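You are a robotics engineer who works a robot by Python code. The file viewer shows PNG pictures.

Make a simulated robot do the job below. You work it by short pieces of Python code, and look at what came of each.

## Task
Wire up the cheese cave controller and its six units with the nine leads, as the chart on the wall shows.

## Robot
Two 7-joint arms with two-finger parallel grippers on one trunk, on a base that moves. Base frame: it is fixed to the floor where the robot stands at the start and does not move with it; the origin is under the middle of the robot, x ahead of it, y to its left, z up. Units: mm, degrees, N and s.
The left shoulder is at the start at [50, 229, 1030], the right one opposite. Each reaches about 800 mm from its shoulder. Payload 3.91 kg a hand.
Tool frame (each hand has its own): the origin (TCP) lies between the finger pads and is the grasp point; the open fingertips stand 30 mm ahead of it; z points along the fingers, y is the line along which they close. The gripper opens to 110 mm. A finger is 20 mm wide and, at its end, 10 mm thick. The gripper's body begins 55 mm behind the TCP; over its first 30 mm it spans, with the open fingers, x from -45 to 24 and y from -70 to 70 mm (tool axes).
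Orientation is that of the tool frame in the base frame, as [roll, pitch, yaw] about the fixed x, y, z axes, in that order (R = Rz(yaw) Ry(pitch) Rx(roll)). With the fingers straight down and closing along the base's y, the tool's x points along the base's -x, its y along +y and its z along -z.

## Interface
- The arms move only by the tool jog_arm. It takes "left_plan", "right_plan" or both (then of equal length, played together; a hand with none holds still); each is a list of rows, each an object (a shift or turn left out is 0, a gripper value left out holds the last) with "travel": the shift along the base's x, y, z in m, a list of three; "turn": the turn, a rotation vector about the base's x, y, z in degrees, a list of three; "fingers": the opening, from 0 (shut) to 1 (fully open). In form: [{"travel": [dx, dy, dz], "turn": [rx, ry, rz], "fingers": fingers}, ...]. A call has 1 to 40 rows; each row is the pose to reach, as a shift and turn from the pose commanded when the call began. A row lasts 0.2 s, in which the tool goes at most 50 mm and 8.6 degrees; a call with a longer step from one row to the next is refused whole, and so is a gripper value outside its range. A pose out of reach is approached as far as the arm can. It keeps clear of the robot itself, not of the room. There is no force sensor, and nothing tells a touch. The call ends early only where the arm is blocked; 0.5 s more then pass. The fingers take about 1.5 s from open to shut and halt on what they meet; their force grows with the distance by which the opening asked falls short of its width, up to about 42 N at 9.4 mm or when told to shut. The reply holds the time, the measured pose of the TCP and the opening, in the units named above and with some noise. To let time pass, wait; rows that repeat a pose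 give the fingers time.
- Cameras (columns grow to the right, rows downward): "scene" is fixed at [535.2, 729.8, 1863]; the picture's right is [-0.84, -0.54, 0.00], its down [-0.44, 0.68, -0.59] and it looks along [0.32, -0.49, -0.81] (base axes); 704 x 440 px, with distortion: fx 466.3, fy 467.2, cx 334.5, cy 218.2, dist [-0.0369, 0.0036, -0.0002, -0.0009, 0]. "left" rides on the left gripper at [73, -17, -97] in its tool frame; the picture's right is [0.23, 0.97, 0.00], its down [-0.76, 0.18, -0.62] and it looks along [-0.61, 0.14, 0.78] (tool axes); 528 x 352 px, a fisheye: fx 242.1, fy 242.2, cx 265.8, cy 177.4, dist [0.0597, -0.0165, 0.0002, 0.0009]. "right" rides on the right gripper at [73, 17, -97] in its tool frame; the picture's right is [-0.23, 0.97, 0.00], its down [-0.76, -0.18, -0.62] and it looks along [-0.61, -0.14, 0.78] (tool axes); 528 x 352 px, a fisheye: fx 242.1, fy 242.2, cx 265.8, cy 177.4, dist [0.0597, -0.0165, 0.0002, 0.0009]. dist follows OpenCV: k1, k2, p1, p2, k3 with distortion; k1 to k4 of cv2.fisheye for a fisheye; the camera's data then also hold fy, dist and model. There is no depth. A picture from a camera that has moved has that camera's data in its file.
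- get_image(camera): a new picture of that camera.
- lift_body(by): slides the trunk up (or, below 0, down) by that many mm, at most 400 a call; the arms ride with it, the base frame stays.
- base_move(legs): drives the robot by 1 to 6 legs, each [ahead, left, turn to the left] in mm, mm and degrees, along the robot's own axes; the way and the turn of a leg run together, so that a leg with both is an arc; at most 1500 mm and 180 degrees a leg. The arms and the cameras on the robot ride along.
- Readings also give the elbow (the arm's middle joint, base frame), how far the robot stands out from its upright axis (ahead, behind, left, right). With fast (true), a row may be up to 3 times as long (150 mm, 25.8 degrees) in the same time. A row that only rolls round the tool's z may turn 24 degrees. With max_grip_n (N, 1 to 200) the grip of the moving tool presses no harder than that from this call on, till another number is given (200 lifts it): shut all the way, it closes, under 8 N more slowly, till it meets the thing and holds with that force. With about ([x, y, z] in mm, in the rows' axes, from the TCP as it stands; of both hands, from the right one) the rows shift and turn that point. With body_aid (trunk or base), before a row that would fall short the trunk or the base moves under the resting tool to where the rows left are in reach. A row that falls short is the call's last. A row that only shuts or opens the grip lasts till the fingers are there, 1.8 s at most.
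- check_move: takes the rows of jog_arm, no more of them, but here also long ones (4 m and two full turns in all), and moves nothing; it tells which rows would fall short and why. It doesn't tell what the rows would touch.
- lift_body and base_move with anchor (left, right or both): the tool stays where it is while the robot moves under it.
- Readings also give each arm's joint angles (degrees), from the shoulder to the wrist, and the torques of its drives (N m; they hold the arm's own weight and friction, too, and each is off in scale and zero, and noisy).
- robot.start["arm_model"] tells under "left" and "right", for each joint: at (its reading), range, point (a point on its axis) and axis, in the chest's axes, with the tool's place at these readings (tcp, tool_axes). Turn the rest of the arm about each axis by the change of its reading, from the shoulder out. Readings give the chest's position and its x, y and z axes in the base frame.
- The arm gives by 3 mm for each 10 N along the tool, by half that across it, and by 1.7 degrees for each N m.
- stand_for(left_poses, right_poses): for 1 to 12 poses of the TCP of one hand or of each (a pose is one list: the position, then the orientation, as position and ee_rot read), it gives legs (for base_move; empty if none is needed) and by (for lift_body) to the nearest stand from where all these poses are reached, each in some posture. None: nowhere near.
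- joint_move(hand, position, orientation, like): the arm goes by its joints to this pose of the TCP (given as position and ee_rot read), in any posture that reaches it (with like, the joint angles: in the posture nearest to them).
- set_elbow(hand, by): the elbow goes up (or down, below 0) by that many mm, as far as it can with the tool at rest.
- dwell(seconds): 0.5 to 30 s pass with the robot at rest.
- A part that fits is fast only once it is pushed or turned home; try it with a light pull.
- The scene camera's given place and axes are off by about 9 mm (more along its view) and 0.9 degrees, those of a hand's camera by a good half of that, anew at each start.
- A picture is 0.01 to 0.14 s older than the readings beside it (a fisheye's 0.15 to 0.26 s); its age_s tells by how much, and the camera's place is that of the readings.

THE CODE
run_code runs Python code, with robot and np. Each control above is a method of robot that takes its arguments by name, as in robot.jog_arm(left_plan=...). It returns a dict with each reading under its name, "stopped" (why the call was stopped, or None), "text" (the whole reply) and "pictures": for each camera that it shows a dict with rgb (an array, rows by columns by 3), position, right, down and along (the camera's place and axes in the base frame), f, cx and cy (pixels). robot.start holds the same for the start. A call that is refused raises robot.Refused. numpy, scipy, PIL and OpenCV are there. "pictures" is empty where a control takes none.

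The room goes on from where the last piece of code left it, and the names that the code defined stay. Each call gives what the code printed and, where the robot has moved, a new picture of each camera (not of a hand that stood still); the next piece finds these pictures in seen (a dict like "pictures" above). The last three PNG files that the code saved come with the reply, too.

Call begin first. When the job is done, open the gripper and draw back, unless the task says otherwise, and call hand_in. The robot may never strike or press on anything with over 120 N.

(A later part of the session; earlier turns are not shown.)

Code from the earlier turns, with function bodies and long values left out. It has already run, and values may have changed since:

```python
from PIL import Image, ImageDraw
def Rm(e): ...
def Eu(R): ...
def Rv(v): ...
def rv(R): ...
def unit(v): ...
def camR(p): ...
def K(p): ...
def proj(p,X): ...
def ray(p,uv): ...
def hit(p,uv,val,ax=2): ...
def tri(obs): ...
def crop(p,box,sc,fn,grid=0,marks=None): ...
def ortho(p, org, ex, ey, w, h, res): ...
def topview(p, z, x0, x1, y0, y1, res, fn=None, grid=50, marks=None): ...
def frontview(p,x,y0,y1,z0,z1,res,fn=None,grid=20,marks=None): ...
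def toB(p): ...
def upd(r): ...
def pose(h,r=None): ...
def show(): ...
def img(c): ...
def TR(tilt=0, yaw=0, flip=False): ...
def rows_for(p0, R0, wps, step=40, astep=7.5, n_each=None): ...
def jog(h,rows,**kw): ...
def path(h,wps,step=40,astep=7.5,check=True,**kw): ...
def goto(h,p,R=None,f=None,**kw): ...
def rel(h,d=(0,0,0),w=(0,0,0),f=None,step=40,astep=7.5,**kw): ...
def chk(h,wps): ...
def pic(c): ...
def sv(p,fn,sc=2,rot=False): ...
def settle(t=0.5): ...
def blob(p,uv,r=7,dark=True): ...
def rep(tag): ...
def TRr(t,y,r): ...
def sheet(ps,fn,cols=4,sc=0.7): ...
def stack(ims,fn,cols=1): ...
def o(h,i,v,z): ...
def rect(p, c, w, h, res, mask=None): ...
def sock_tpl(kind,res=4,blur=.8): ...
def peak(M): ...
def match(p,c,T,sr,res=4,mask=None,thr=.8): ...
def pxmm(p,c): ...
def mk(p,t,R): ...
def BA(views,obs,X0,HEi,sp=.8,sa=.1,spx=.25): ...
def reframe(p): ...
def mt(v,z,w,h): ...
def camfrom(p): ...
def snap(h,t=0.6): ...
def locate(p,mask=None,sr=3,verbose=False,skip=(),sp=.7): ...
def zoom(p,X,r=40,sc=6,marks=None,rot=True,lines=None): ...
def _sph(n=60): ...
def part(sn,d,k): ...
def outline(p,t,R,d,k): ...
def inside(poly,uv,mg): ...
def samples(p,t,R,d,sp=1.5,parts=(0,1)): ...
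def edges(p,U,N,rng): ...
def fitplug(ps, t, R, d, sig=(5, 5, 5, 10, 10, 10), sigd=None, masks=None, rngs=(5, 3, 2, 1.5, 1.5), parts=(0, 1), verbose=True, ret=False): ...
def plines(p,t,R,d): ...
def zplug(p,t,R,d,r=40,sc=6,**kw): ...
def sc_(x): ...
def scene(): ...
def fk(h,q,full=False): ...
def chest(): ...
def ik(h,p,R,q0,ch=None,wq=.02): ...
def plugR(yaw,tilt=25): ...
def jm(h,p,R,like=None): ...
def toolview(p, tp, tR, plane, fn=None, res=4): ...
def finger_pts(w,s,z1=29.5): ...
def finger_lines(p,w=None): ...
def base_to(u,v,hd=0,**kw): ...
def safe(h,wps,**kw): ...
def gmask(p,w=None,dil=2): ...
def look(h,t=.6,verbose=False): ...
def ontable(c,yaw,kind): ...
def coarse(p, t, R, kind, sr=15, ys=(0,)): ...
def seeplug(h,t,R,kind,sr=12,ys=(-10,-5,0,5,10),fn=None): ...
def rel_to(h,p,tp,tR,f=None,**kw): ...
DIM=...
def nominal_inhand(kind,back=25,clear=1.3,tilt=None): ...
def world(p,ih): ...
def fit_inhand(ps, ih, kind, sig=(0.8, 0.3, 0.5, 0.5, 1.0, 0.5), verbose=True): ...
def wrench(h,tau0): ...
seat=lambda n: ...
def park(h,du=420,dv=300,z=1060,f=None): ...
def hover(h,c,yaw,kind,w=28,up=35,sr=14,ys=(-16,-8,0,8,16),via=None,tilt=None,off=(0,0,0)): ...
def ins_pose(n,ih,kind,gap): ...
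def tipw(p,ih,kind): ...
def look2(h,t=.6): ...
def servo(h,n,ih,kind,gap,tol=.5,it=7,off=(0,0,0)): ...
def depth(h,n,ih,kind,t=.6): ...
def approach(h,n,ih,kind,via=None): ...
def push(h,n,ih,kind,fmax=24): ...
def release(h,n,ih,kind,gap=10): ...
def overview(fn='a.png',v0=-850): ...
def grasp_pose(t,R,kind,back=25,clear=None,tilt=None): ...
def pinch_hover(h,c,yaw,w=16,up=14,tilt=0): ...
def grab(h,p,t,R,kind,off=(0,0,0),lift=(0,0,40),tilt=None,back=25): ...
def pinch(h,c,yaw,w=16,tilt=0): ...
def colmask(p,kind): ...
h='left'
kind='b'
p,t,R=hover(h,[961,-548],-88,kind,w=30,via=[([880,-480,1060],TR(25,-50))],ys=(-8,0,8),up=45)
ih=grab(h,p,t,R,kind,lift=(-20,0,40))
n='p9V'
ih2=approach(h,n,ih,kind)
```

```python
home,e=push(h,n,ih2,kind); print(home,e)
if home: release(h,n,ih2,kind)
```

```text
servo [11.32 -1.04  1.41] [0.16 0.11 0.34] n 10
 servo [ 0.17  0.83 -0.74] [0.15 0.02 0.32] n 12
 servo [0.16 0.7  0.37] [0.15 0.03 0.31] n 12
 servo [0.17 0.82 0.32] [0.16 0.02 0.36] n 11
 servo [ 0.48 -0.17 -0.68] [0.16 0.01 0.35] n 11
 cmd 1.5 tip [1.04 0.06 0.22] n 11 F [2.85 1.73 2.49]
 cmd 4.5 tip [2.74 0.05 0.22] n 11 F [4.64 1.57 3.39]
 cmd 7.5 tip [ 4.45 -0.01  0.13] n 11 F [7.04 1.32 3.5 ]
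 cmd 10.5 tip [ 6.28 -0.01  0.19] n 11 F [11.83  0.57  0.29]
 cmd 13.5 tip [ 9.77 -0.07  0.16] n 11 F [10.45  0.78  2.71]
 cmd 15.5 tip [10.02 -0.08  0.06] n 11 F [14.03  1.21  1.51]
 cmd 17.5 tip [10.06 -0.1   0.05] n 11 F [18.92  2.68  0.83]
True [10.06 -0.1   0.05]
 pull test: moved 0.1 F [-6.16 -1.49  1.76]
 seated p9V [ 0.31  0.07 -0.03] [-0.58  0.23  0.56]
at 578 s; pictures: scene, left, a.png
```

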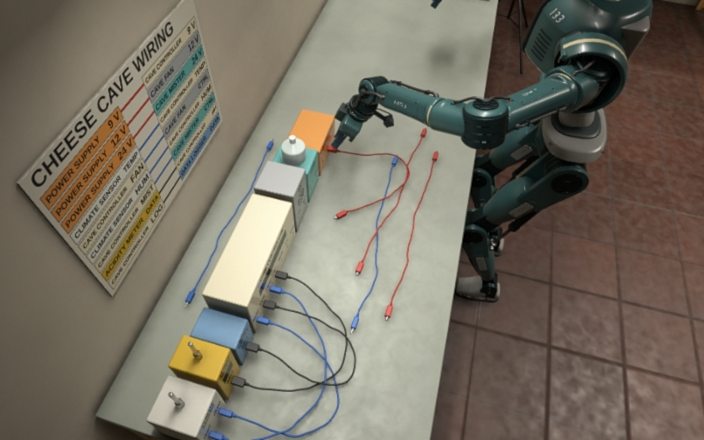

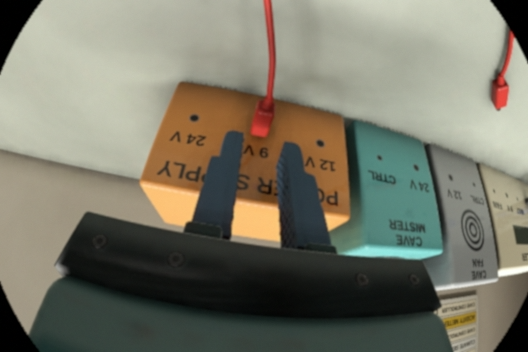

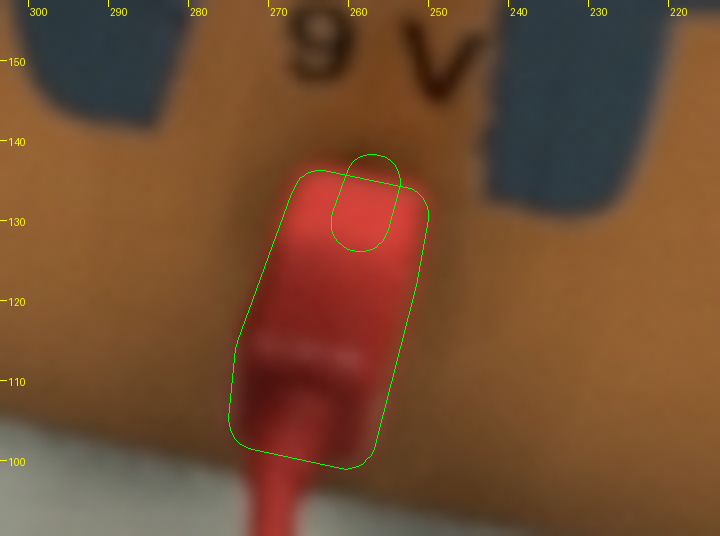

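```python
park('left',dv=280); base_to(315,-640); base_to(315,-420)
p,t,R=hover(h,[893,-153],48,kind,w=30,ys=(-10,-5,0,5,10))
ih=grab(h,p,t,R,kind,lift=(0,0,40))
n='c9V'
ih2=approach(h,n,ih,kind,via=[([895,-80,975],TR(25,25))]); show()
```

```text
chest [ 314.4  -639.87 1198.1 ]
chest [ 317.21 -411.24 1199.6 ]
plug [ 900.67 -141.71  866.89] yaw 50.5 score 0.85 loc 8 tcp [ 884.36 -164.17  929.33]
plug [ 900.68 -141.91  866.89] yaw 51.1 score 0.84 loc 6 tcp [ 883.1  -163.31  908.49]
plug [ 901.27 -141.58  866.89] yaw 51.0 score 0.0 loc 4 tcp [ 883.56 -163.36  898.93]
plug [ 901.16 -141.67  866.89] yaw 51.4 score 0.0 loc 4 tcp [ 883.02 -164.02  892.16]
residual [ 0.38 -0.23  0.3 ] turn 0.4
opening 11.8
in hand shift [ 0.08 -0.18 -0.11] turn [-0.    0.11  0.02]
in hand shift [ 0.04 -0.02  0.03] turn [-0.    0.06  0.01]
left [935.2    1.91 924.5 ] [-179.7    24.9  -179.93] open 11.8 q [90.0, 51.4, -110.5, 66.4, 91.0, -47.3, 17.6] elb [ 572.87   49.88 1189.5 ]
right [ 738.49 -706.44 1060.  ] [-180.     24.8   179.97] open 26.5 q [81.6, 74.7, -73.5, 128.3, 73.5, -83.1, 53.5] elb [ 467.85 -934.91 1189.5 ]
base [ 315.68 -413.61] 0.17 chest [ 316.24 -412.42 1198.1 ] out [641.0, 295.0, 526.0, 588.0] t 597.7
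at 598 s; pictures: scene, right, left, a.png, b.png, c.png
```

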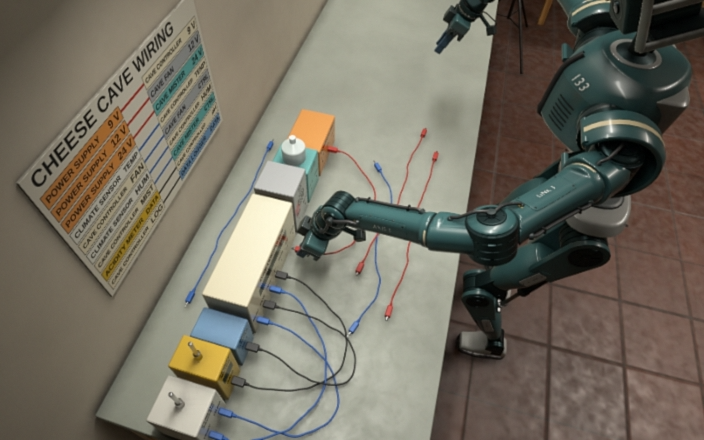

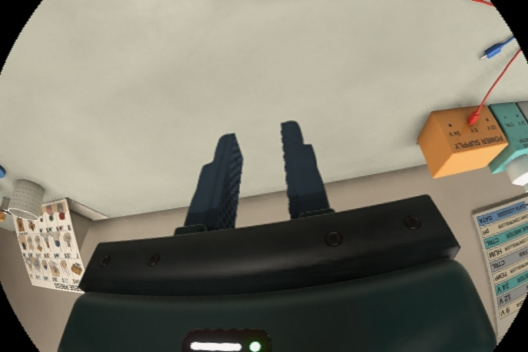

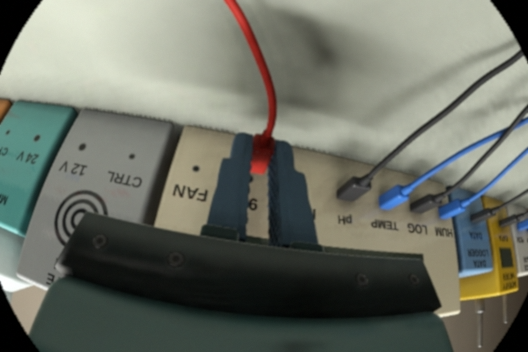

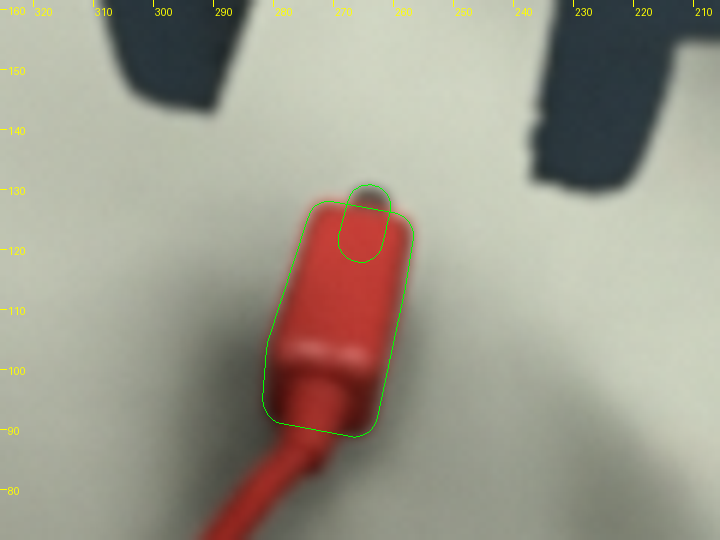

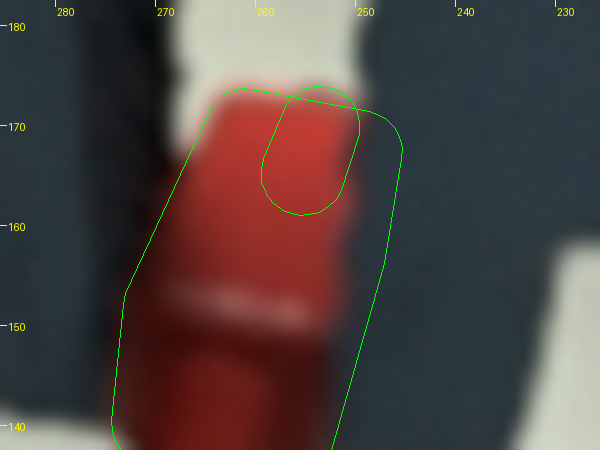

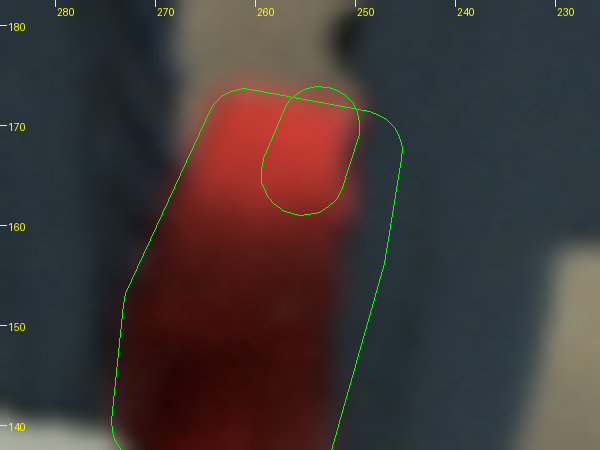

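```python
home,e=push(h,n,ih2,kind); print(home,e)
if home and release(h,n,ih2,kind):
    safe(h,[([900,0,1010],None),([780,150,1100],TR(25,20))]); overview('b.png')
```

```text
servo [ 8.78 -1.86 -0.28] [-0.12 -0.08 -0.21] n 19
 servo [0.68 0.37 0.51] [-0.12 -0.08 -0.21] n 17
 cmd 1.3 tip [-0.12 -0.13  0.2 ] n 17 F [0.9  0.73 0.63]
 cmd 4.3 tip [ 2.01 -0.18  0.18] n 18 F [ 3.79 -0.03  0.26]
 cmd 7.3 tip [ 3.7  -0.16  0.14] n 18 F [7.01 0.39 0.04]
 cmd 10.3 tip [ 4.81 -0.11  0.17] n 19 F [10.2   1.61 -0.38]
 cmd 13.3 tip [ 7.93 -0.11  0.11] n 17 F [ 9.88  1.14 -0.73]
 cmd 15.3 tip [ 9.47 -0.11  0.09] n 17 F [11.41  0.53 -0.25]
 cmd 17.3 tip [ 9.48 -0.1   0.04] n 16 F [18.51  2.17 -1.25]
True [ 9.48 -0.1   0.04]
 pull test: moved -0.02 F [-5.02 -0.73 -0.94]
 seated c9V [ 0.44  0.1  -0.06] [3.09 0.18 0.01]
at 617 s; pictures: scene, left, a.png, b.png
```

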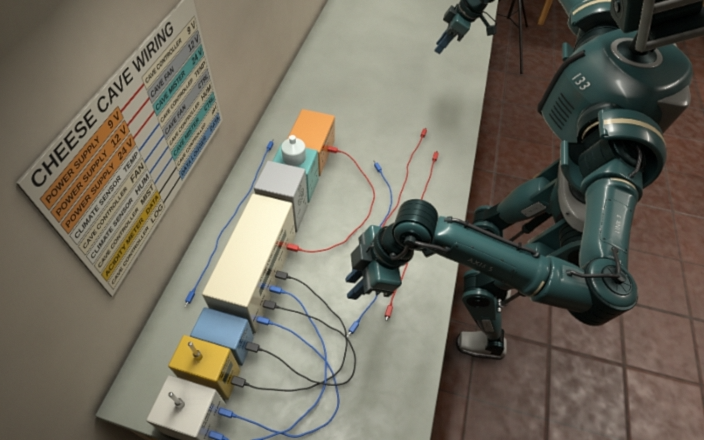

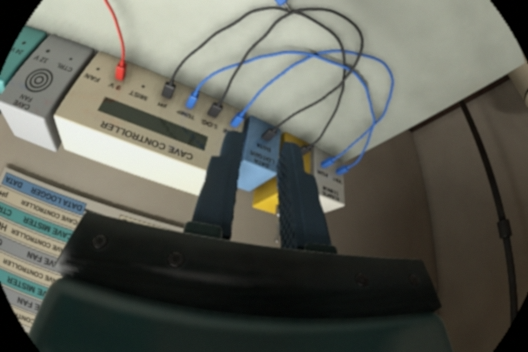

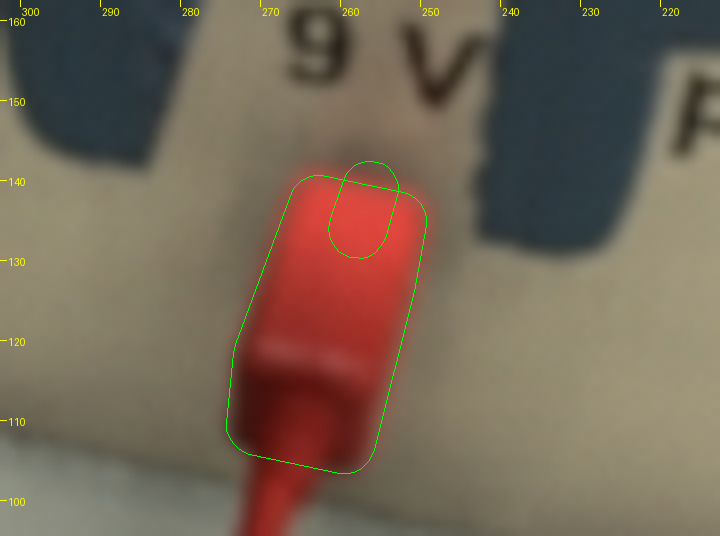

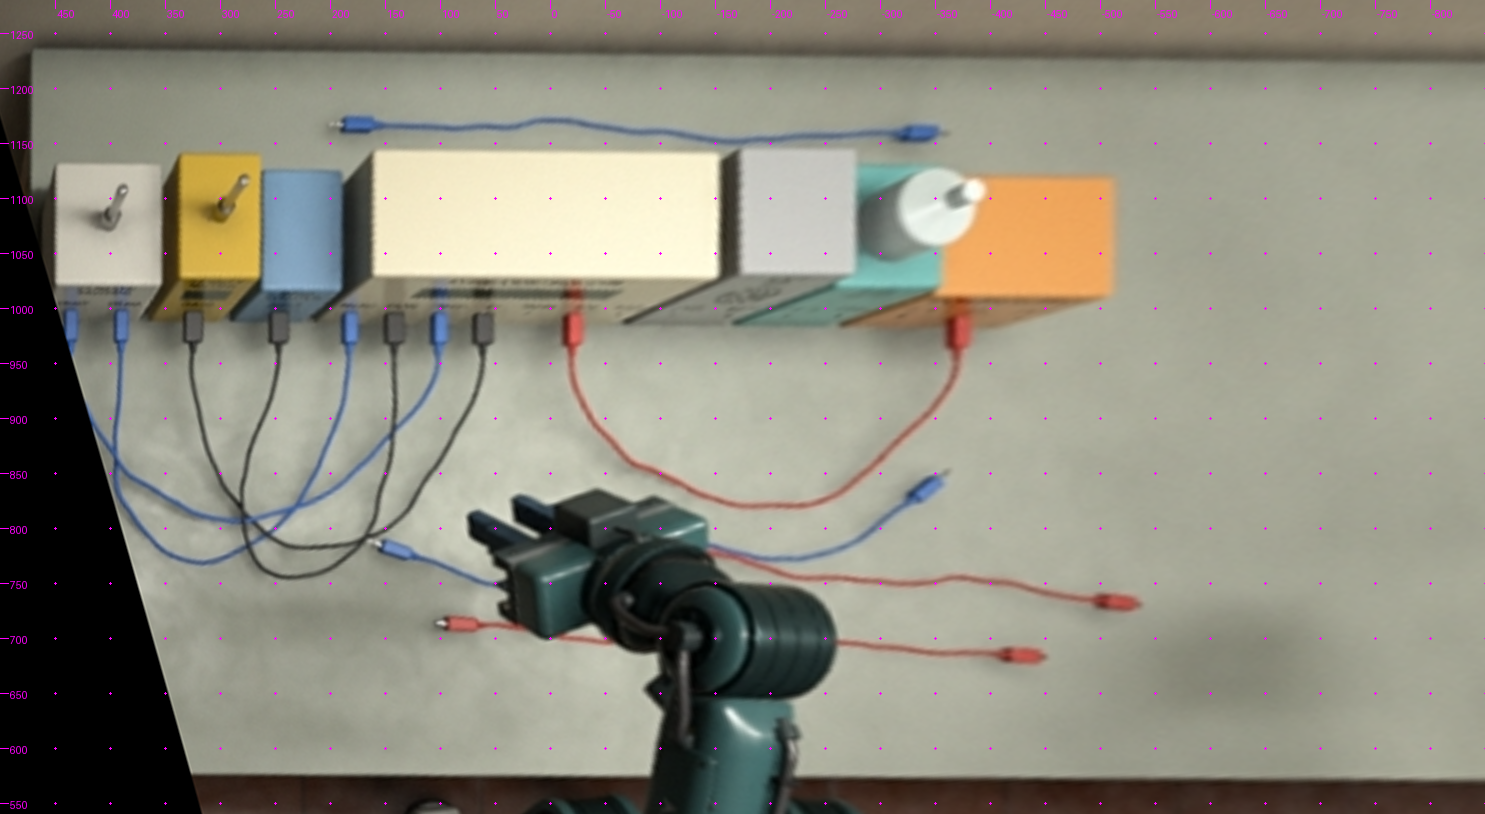

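```python
kind='j'
p,t,R=hover(h,[837,-340],-52,kind,w=28,ys=(-10,-5,0,5,10),via=[([820,-150,1050],TR(25,-20))])
ih=grab(h,p,t,R,kind,lift=(0,0,40))
n='mCTRL'
ih2=approach(h,n,ih,kind,via=[([870,-280,975],TR(25,-25))])
```

```text
plug [ 847.28 -354.43  866.29] yaw -51.4 score 0.81 loc 10 tcp [ 829.54 -326.69  927.28]
plug [ 847.23 -354.19  866.29] yaw -51.1 score 0.85 loc 5 tcp [ 830.11 -332.91  908.92]
plug [ 847.79 -354.51  866.29] yaw -50.8 score 0.0 loc 4 tcp [ 830.36 -331.92  899.55]
plug [ 847.06 -353.9   866.29] yaw -50.5 score 0.0 loc 0 tcp [ 829.96 -332.42  892.2 ]
residual [-0.96 -0.48  0.26] turn 1.0
opening 10.7
in hand shift [ 0.15 -0.15 -0.08] turn [-0.01  0.19  0.03]
in hand shift [ 0.05 -0.04  0.03] turn [0.   0.08 0.  ]
at 630 s; pictures: scene, left, a.png, b.png, c.png
```

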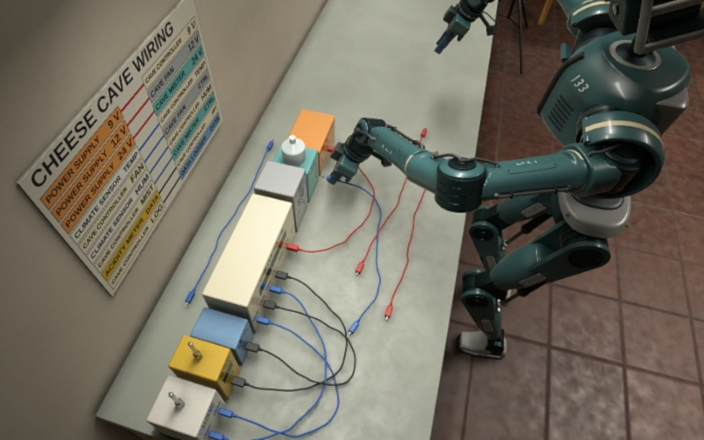

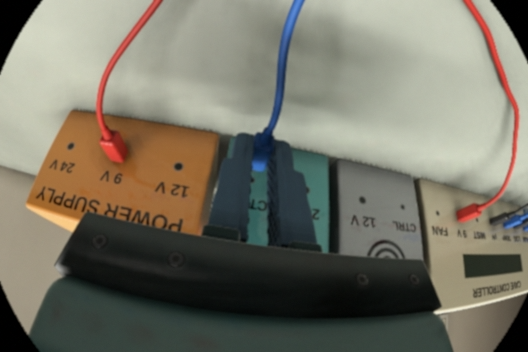

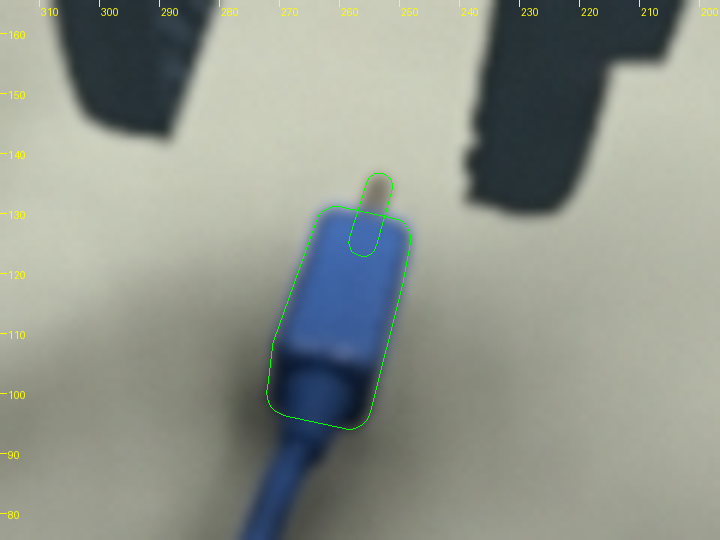

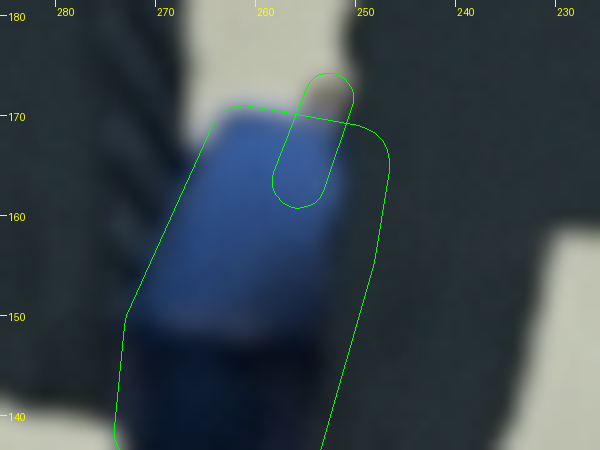

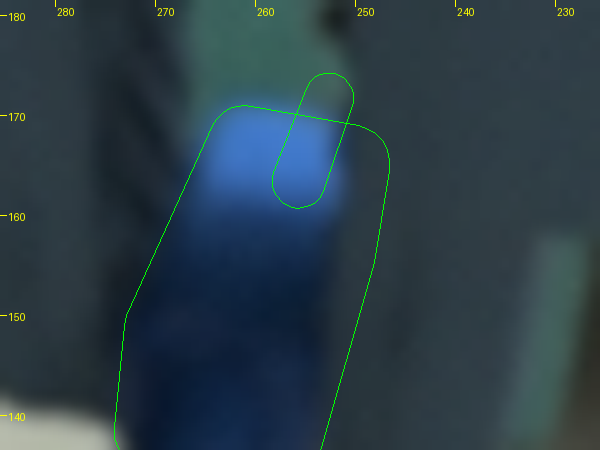

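```python
home,e=push(h,n,ih2,kind); print(home,e)
if home and release(h,n,ih2,kind):
    import shutil; shutil.copy('a.png','d.png'); Image.open('d.png').save('d.png')
    kind='b'
    p,t,R=hover(h,[805,-12],84,kind,w=30,via=[([850,-120,1040],TR(25,40))],ys=(-10,-5,0,5,10))
```

```text
servo [12.72  1.08 -2.33] [0.01 0.06 0.24] n 16
 servo [-0.99  0.62  0.06] [0.01 0.07 0.27] n 17
 cmd 3.0 tip [ 2.88 -0.06  0.3 ] n 18 F [ 3.36  1.25 -3.25]
 cmd 6.0 tip [ 4.4  -0.02  0.31] n 17 F [ 6.4   0.41 -3.93]
 cmd 9.0 tip [ 7.65 -0.07  0.35] n 16 F [ 7.03  0.95 -3.85]
 cmd 12.0 tip [ 8.48 -0.08  0.36] n 18 F [ 9.55  1.26 -3.45]
 cmd 15.0 tip [11.66 -0.11  0.29] n 18 F [10.96  0.78 -3.82]
 cmd 18.0 tip [13.72 -0.15  0.27] n 18 F [12.91  0.33 -3.52]
 cmd 20.0 tip [13.72 -0.15  0.24] n 18 F [19.83 -1.31 -5.99]
True [13.72 -0.15  0.24]
 pull test: moved -0.04 F [-3.95  0.83 -0.22]
 seated mCTRL [ 0.03  0.07 -0.03] [0.33 0.24 0.33]
plug [807.02   2.19 866.89] yaw 81.7 score 0.8 loc 6 tcp [804.56 -25.85 928.13]
at 652 s; pictures: scene, left, d.png, a.png
```

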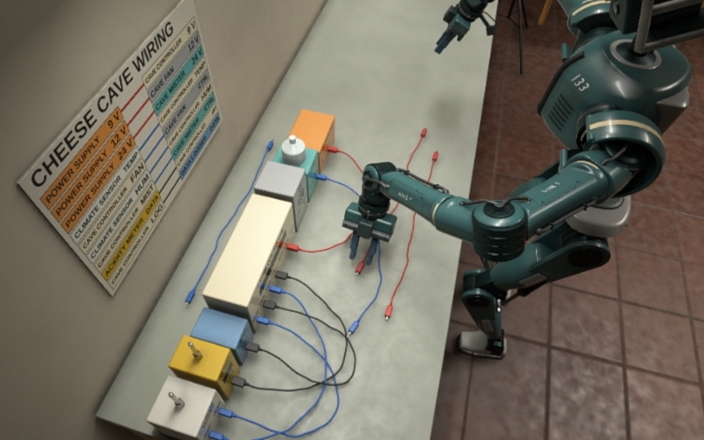

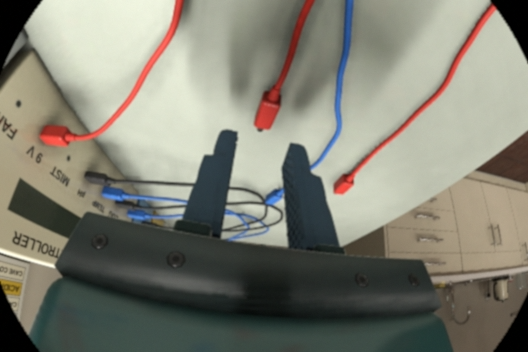

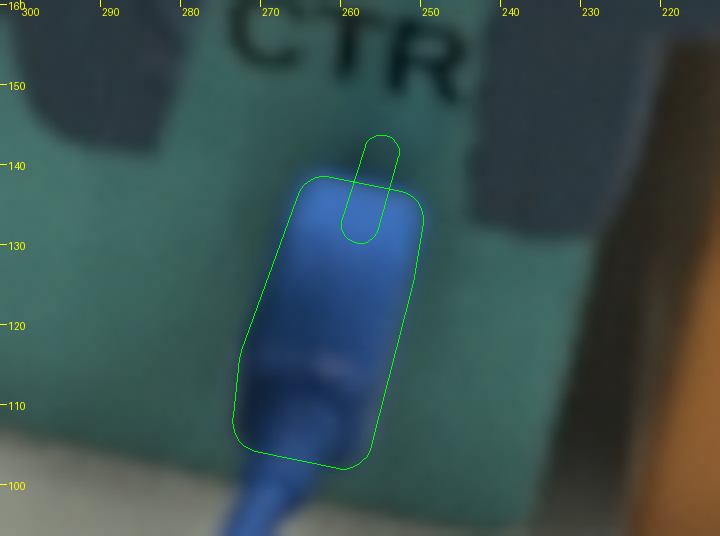

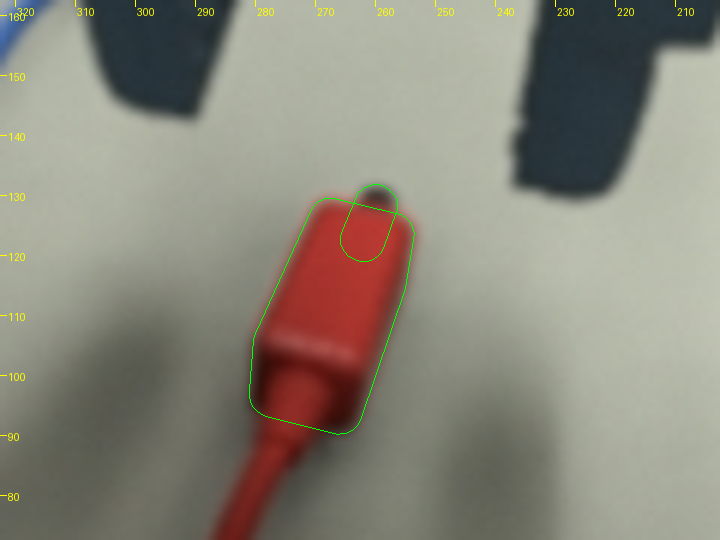

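```python
ih=grab(h,p,t,R,kind,lift=(0,0,40))
n='m24V'
ih2=approach(h,n,ih,kind,via=[([860,-90,1010],TR(25,55)),([895,-170,1000],TR(25,20))])
```

```text
plug [806.71   2.58 866.89] yaw 81.7 score 0.82 loc 5 tcp [803.11 -26.89 907.97]
plug [807.39   1.24 866.89] yaw 82.2 score 0.0 loc 0 tcp [803.5  -25.69 899.51]
plug [807.45   2.46 866.89] yaw 81.8 score 0.0 loc 0 tcp [803.35 -26.01 892.26]
residual [0.35 0.   0.2 ] turn 0.2
opening 11.9
in hand shift [ 0.05 -0.01 -0.05] turn [-0.01  0.17 -0.03]
in hand shift [0.04 0.04 0.09] turn [-0.    0.04 -0.  ]
at 663 s; pictures: scene, left, b.png, c.png
```

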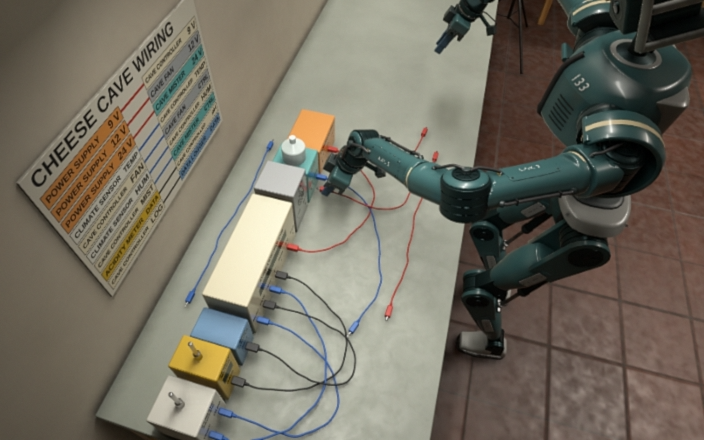

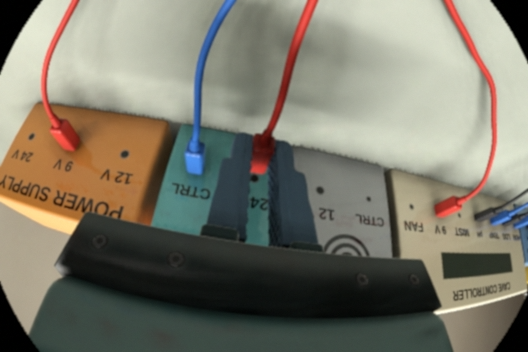

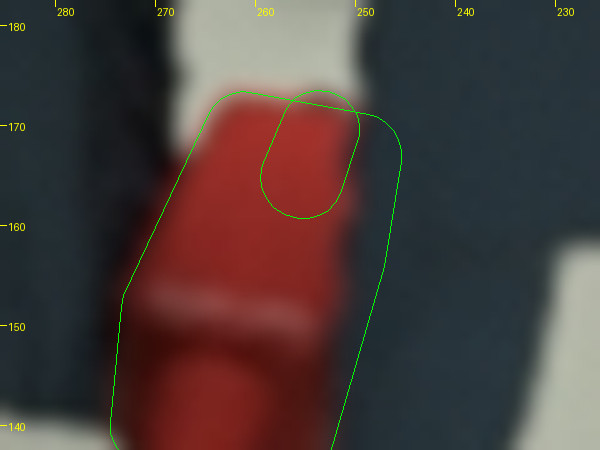

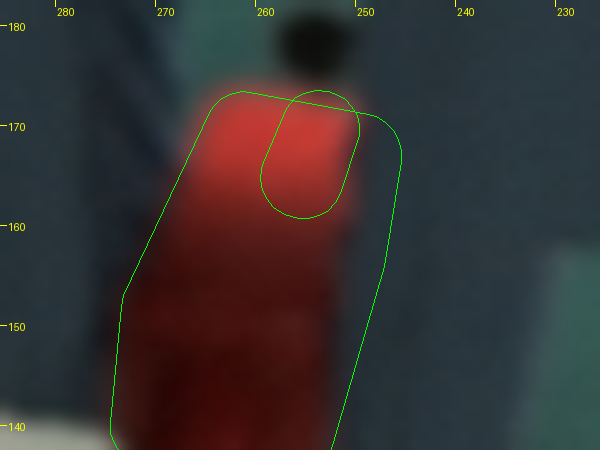

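```python
home,e=push(h,n,ih2,kind); print(home,e)
if home and release(h,n,ih2,kind):
    Image.open('a.png').save('d.png')
    safe('right',[([740,-800,1060],TR(25,0))])
    p,t,R=hover(h,[734,-513],-92,kind,w=30,via=[([830,-330,1040],TR(25,-45))],ys=(-10,-5,0,5,10))
```

```text
servo [10.4   2.91 -1.73] [-0.2  -0.28 -0.32] n 20
 servo [0.09 0.82 1.62] [-0.19 -0.27 -0.28] n 18
 servo [-0.7  -0.83  0.5 ] [-0.19 -0.26 -0.3 ] n 18
 servo [-0.67 -0.75  0.55] [-0.19 -0.26 -0.29] n 18
 servo [-1.04  0.3  -0.44] [-0.2  -0.26 -0.32] n 18
 cmd 3.0 tip [ 1.23 -0.1   0.36] n 19 F [ 3.58 -1.8   1.31]
 cmd 6.0 tip [ 2.84 -0.08  0.32] n 19 F [ 6.54 -1.33  1.5 ]
 cmd 9.0 tip [ 4.19 -0.1   0.28] n 19 F [ 9.31 -2.16 -0.5 ]
 cmd 12.0 tip [ 5.48 -0.13  0.25] n 17 F [13.64 -1.94 -1.02]
 cmd 15.0 tip [ 9.36 -0.09  0.19] n 17 F [11.51 -2.03  1.13]
 cmd 17.0 tip [ 9.39 -0.1   0.18] n 17 F [15.32 -2.25 -0.93]
True [ 9.39 -0.1   0.18]
 pull test: moved 0.03 F [-5.5  -0.31  0.38]
 seated m24V [ 0.38  0.08 -0.01] [0.36 0.08 0.87]
plug [ 733.39 -536.76  866.89] yaw -92.7 score 0.73 loc 0 tcp [ 734.35 -500.05  928.23]
at 687 s; pictures: scene, right, left, d.png, a.png
```

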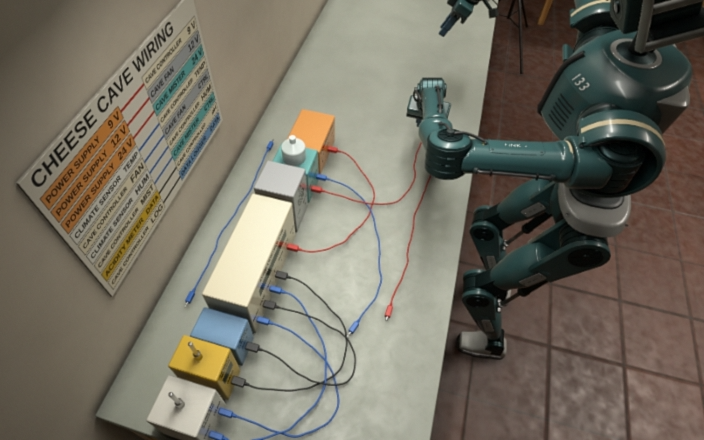

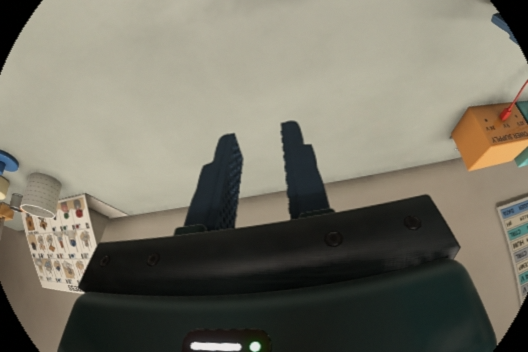

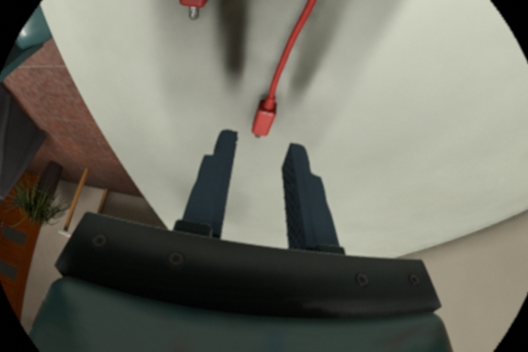

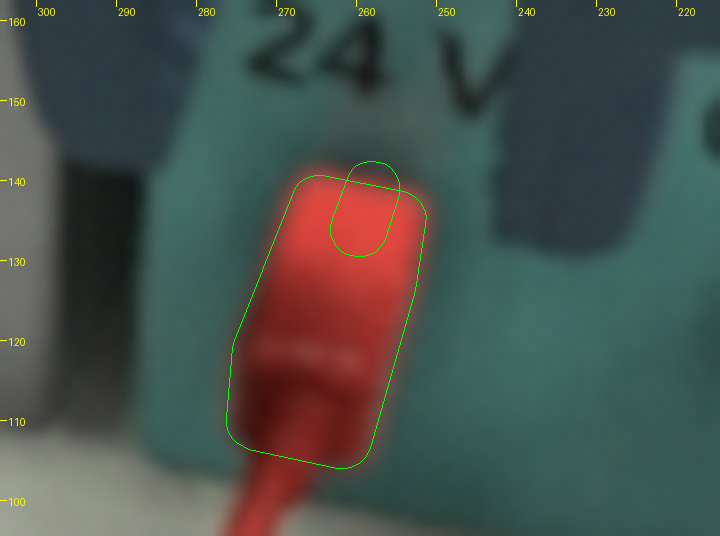

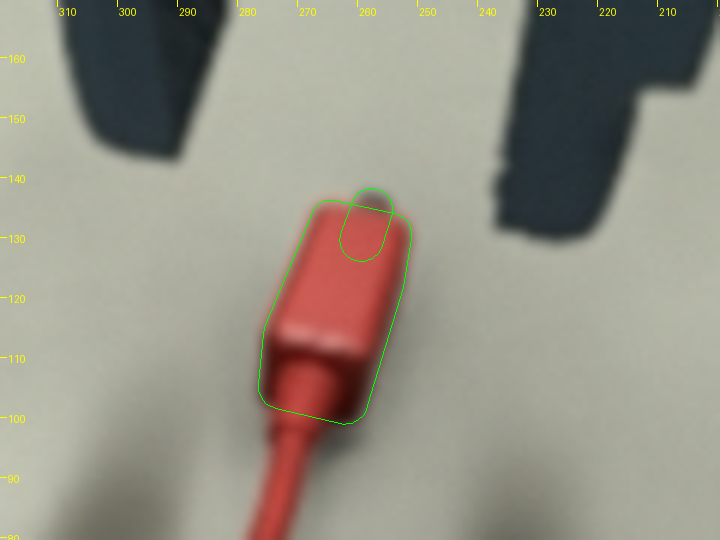

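```python
ih=grab(h,p,t,R,kind,lift=(0,0,40))
n='p24V'
ih2=approach(h,n,ih,kind,via=[([810,-470,985],TR(25,-55)),([880,-410,985],TR(25,-15))]); show()
```

```text
plug [ 734.15 -537.45  866.89] yaw -92.6 score 0.73 loc 0 tcp [ 734.82 -506.56  908.46]
plug [ 735.48 -536.64  866.89] yaw -92.1 score 0.0 loc 0 tcp [ 737.83 -508.07  899.09]
plug [ 734.61 -537.27  866.89] yaw -92.3 score 0.0 loc 0 tcp [ 736.33 -509.94  892.22]
residual [-1.02 -0.62  0.24] turn 0.4
opening 11.8
in hand shift [ 0.19 -0.13  0.  ] turn [0.   0.15 0.02]
in hand shift [0.04 0.02 0.06] turn [-0.    0.07 -0.01]
left [ 933.76 -390.53  924.2 ] [179.9   25.5  179.67] open 11.8 q [90.6, 6.2, -111.9, 64.1, 75.8, -58.3, 66.5] elb [ 674.25 -167.51 1192.  ]
right [ 740.86 -801.7  1057.3 ] [-179.9    24.8   179.87] open 26.5 q [79.2, 87.3, -72.0, 120.6, 79.3, -75.9, 34.6] elb [ 400.36 -948.18 1195.9 ]
base [ 315.68 -413.61] 0.17 chest [ 316.06 -411.95 1195.7 ] out [640.0, 295.0, 316.0, 599.0] t 698.4
at 698 s; pictures: scene, left, b.png, c.png
```

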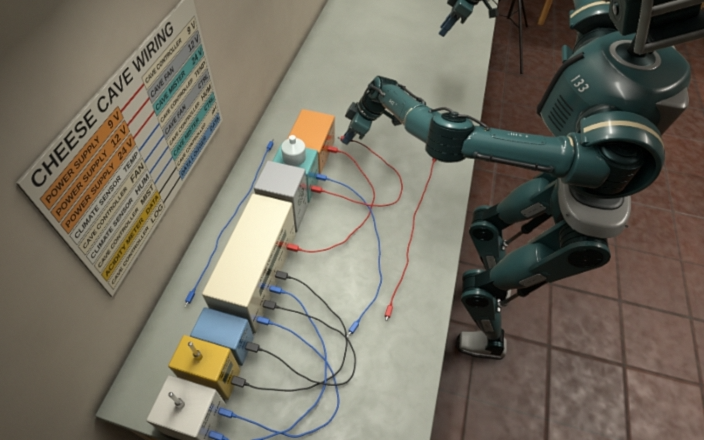

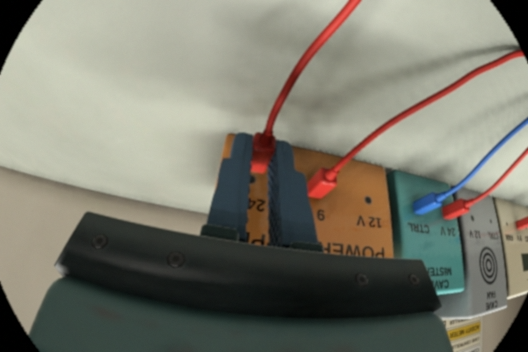

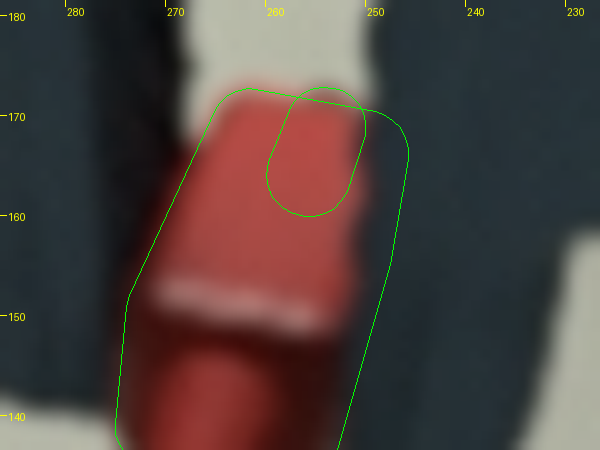

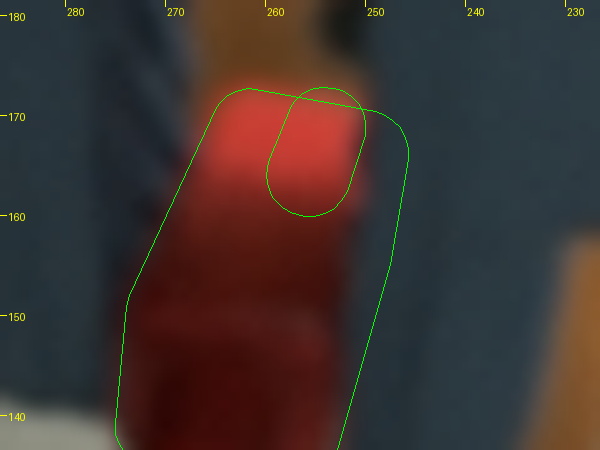

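```python
home,e=push(h,n,ih2,kind); print(home,e)
if home and release(h,n,ih2,kind):
    Image.open('a.png').save('d.png'); kind='j'
    p,t,R=hover(h,[779,137],72,kind,w=25,via=[([830,-100,1050],TR(25,35))],ys=(-10,-5,0,5,10))
    topview(p,863,720,850,70,200,6,'b.png',grid=10)
```

```text
servo [11.09  0.33 -0.06] [-0.36  0.2   0.12] n 3
 servo [0.48 0.54 0.3 ] [-0.31  0.2   0.04] n 4
 cmd 1.5 tip [1.78 0.03 0.06] n 4 F [ 3.8  -4.13 -1.9 ]
 cmd 4.5 tip [ 3.49  0.13 -0.08] n 4 F [ 6.46 -3.06 -1.72]
 cmd 7.5 tip [ 4.63  0.07 -0.01] n 4 F [ 9.33 -4.51 -1.61]
 cmd 10.5 tip [ 5.36 -0.14  0.1 ] n 4 F [12.01 -5.33 -3.27]
 cmd 13.5 tip [ 9.52 -0.26  0.03] n 4 F [10.17 -5.97 -2.88]
 cmd 15.5 tip [ 9.98 -0.08 -0.25] n 4 F [18.25 -6.51 -2.53]
 cmd 17.5 tip [ 9.68 -0.31  0.02] n 4 F [22.95 -7.09 -3.16]
True [ 9.68 -0.31  0.02]
 pull test: moved 0.2 F [-4.3   0.88 -0.85]
 seated p24V [ 0.61  0.   -0.07] [ 4.92  0.22 -0.04]
plug [784.58 153.16 866.3 ] yaw 71.7 score 0.85 loc 5 tcp [776.73 123.21 927.94]
at 720 s; pictures: scene, left, d.png, a.png, b.png
```

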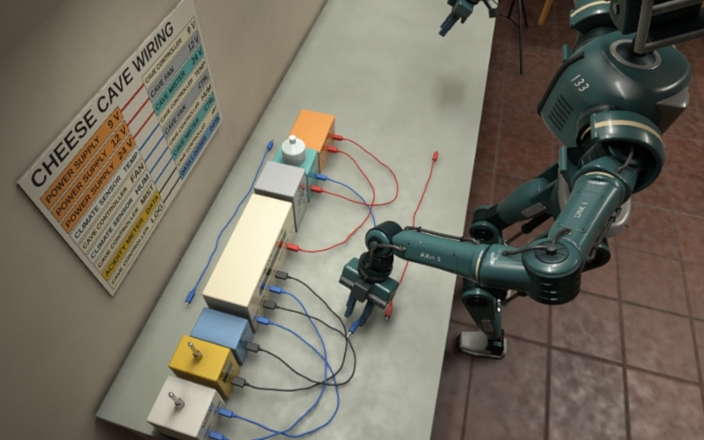

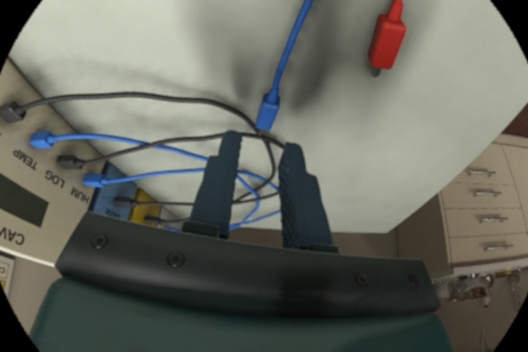

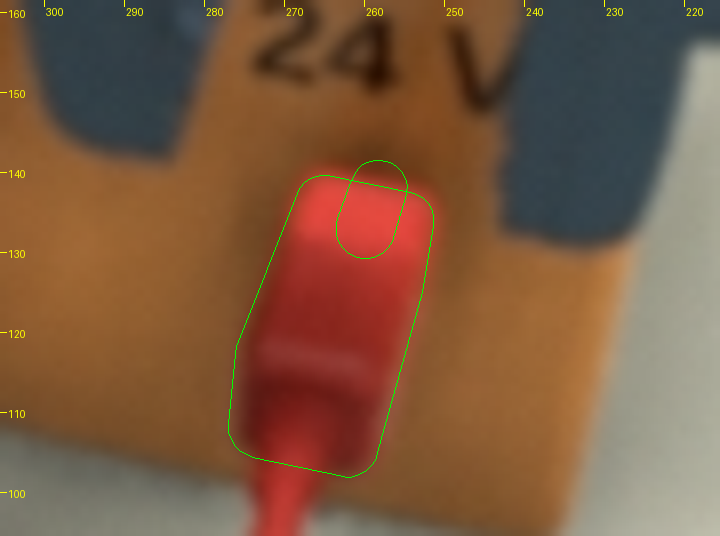

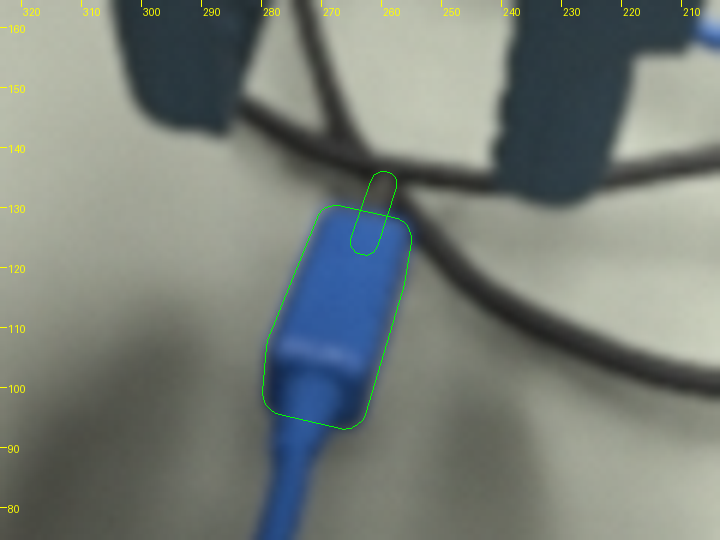

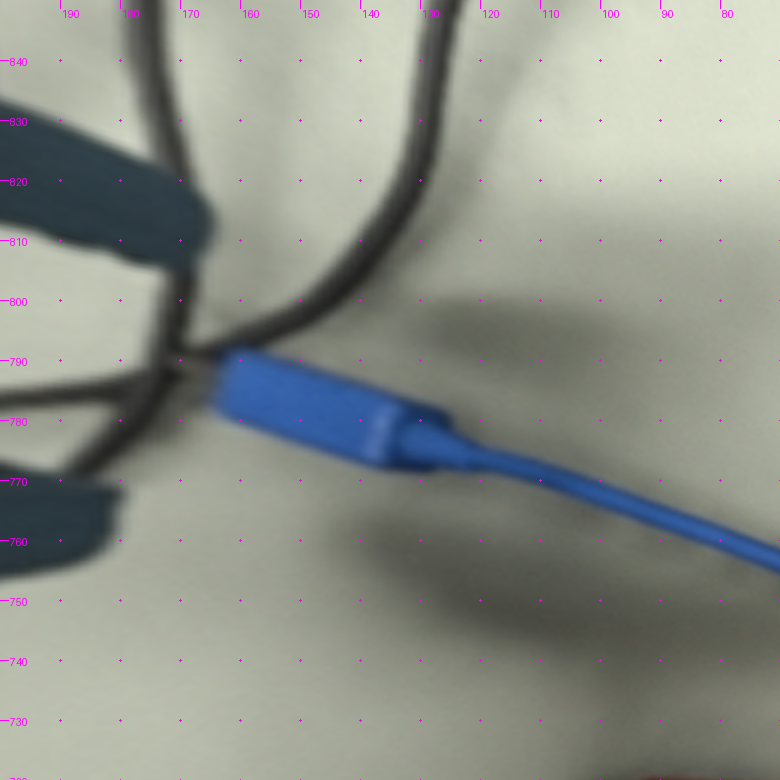

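```python
ih=grab(h,p,t,R,kind,lift=(-9,-28,14))
rel(h,(0,-10,50),step=20)
n='cMIST'
ih2=approach(h,n,ih,kind,via=[([840,60,990],TR(25,40)),([890,40,985],TR(25,10))]); show()
```

```text
plug [784.23 153.86 866.3 ] yaw 71.7 score 0.86 loc 0 tcp [774.55 126.65 909.41]
plug [784.61 153.74 866.3 ] yaw 71.7 score 0.0 loc 0 tcp [775.05 125.2  899.36]
plug [785.37 155.16 866.3 ] yaw 71.1 score 0.0 loc 0 tcp [775.66 127.84 892.26]
residual [ 0.59 -0.36  0.2 ] turn 0.8
opening 10.7
in hand shift [ 0.05 -0.1   0.03] turn [ 0.01 -0.02  0.01]
in hand shift [-0.12 -0.03 -0.2 ] turn [ 0.   -0.17  0.  ]
left [929.38  38.08 927.6 ] [-180.     24.9   179.87] open 10.7 q [90.6, 53.8, -111.7, 63.7, 95.6, -46.7, 10.2] elb [ 562.26   57.45 1194.7 ]
right [ 740.09 -801.48 1058.2 ] [-179.9    24.8   179.87] open 26.5 q [79.1, 87.4, -72.2, 120.7, 79.2, -75.6, 34.6] elb [ 401.04 -949.41 1196.9 ]
base [ 315.68 -413.61] 0.17 chest [ 316.32 -410.36 1198.2 ] out [635.0, 295.0, 534.0, 600.0] t 731.1
at 731 s; pictures: scene, left, b.png, c.png
```

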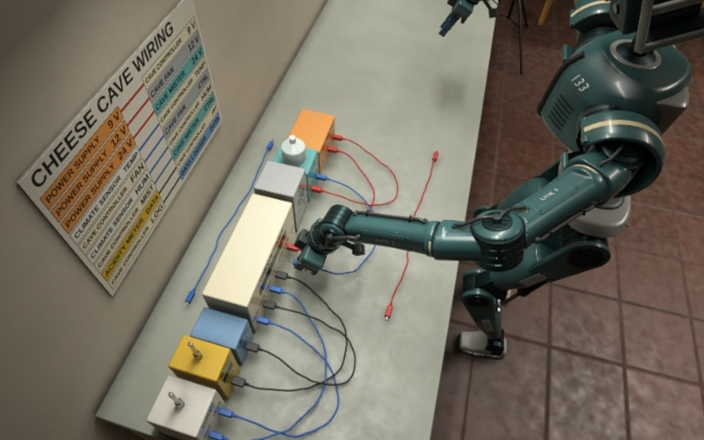

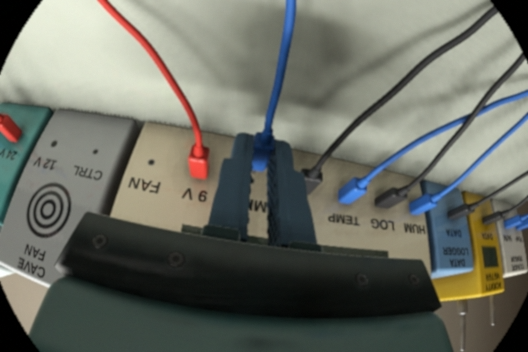

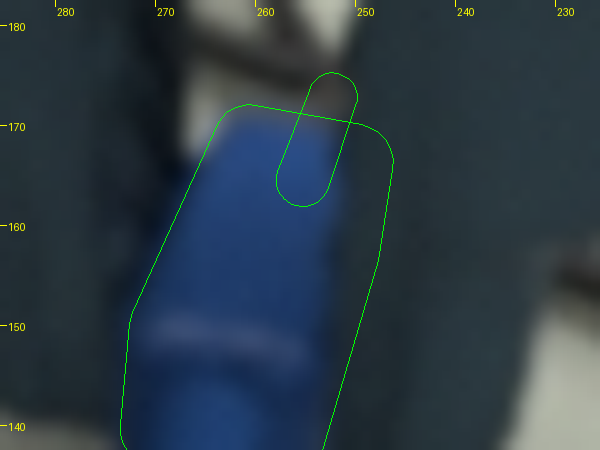

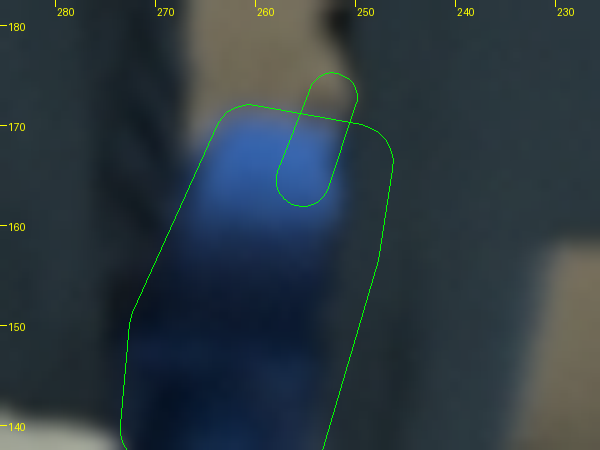

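```python
p=snap(h); ih2=fit_inhand([p],ih,kind,sig=(.8,.1,.6,.1,.3,.1))
zplug(p,*world(p,ih2),DIM[kind],30,10).save('c.png')
home,e=push(h,n,ih2,kind); print(home,e)
if home and release(h,n,ih2,kind,gap=9):
    safe(h,[([900,38,1010],None),([780,170,1100],TR(25,20))]); overview('b.png')
```

```text
in hand shift [-0.48 -0.01 -0.46] turn [ 0.   -0.03 -0.  ]
 servo [11.22  0.76 -1.17] [-0.1   0.06  0.04] n 17
 servo [ 0.21 -0.79  0.93] [-0.1   0.11  0.07] n 19
 servo [ 0.22 -0.96 -0.22] [-0.1   0.11  0.04] n 19
 servo [-0.09  0.09 -0.13] [-0.1   0.12  0.05] n 19
 cmd 2.1 tip [ 2.66 -0.44  0.36] n 18 F [-0.98 -0.31  1.14]
 cmd 5.1 tip [ 4.56 -0.13 -0.17] n 18 F [ 3.19 -0.03  3.27]
 cmd 8.1 tip [ 7.64 -0.14 -0.24] n 18 F [2.05 0.79 3.56]
 cmd 11.1 tip [ 9.52 -0.13 -0.27] n 18 F [5.12 0.55 1.83]
 cmd 14.1 tip [10.81 -0.13 -0.31] n 17 F [10.01  1.9   1.17]
 cmd 17.1 tip [14.53 -0.16 -0.32] n 17 F [8.93 2.2  1.3 ]
 cmd 19.1 tip [15.2  -0.13 -0.33] n 17 F [12.21  2.46  1.59]
 cmd 21.1 tip [15.19 -0.12 -0.38] n 17 F [16.53  2.61  1.96]
 cmd 23.1 tip [15.19 -0.13 -0.45] n 17 F [22.48  3.65  1.8 ]
True [15.19 -0.13 -0.45]
 pull test: moved 0.03 F [-5.18 -0.16 -1.54]
 seated cMIST [ 0.37  0.11 -0.05] [ 2.37  0.33 -0.09]
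at 756 s; pictures: scene, left, c.png, a.png, b.png
```

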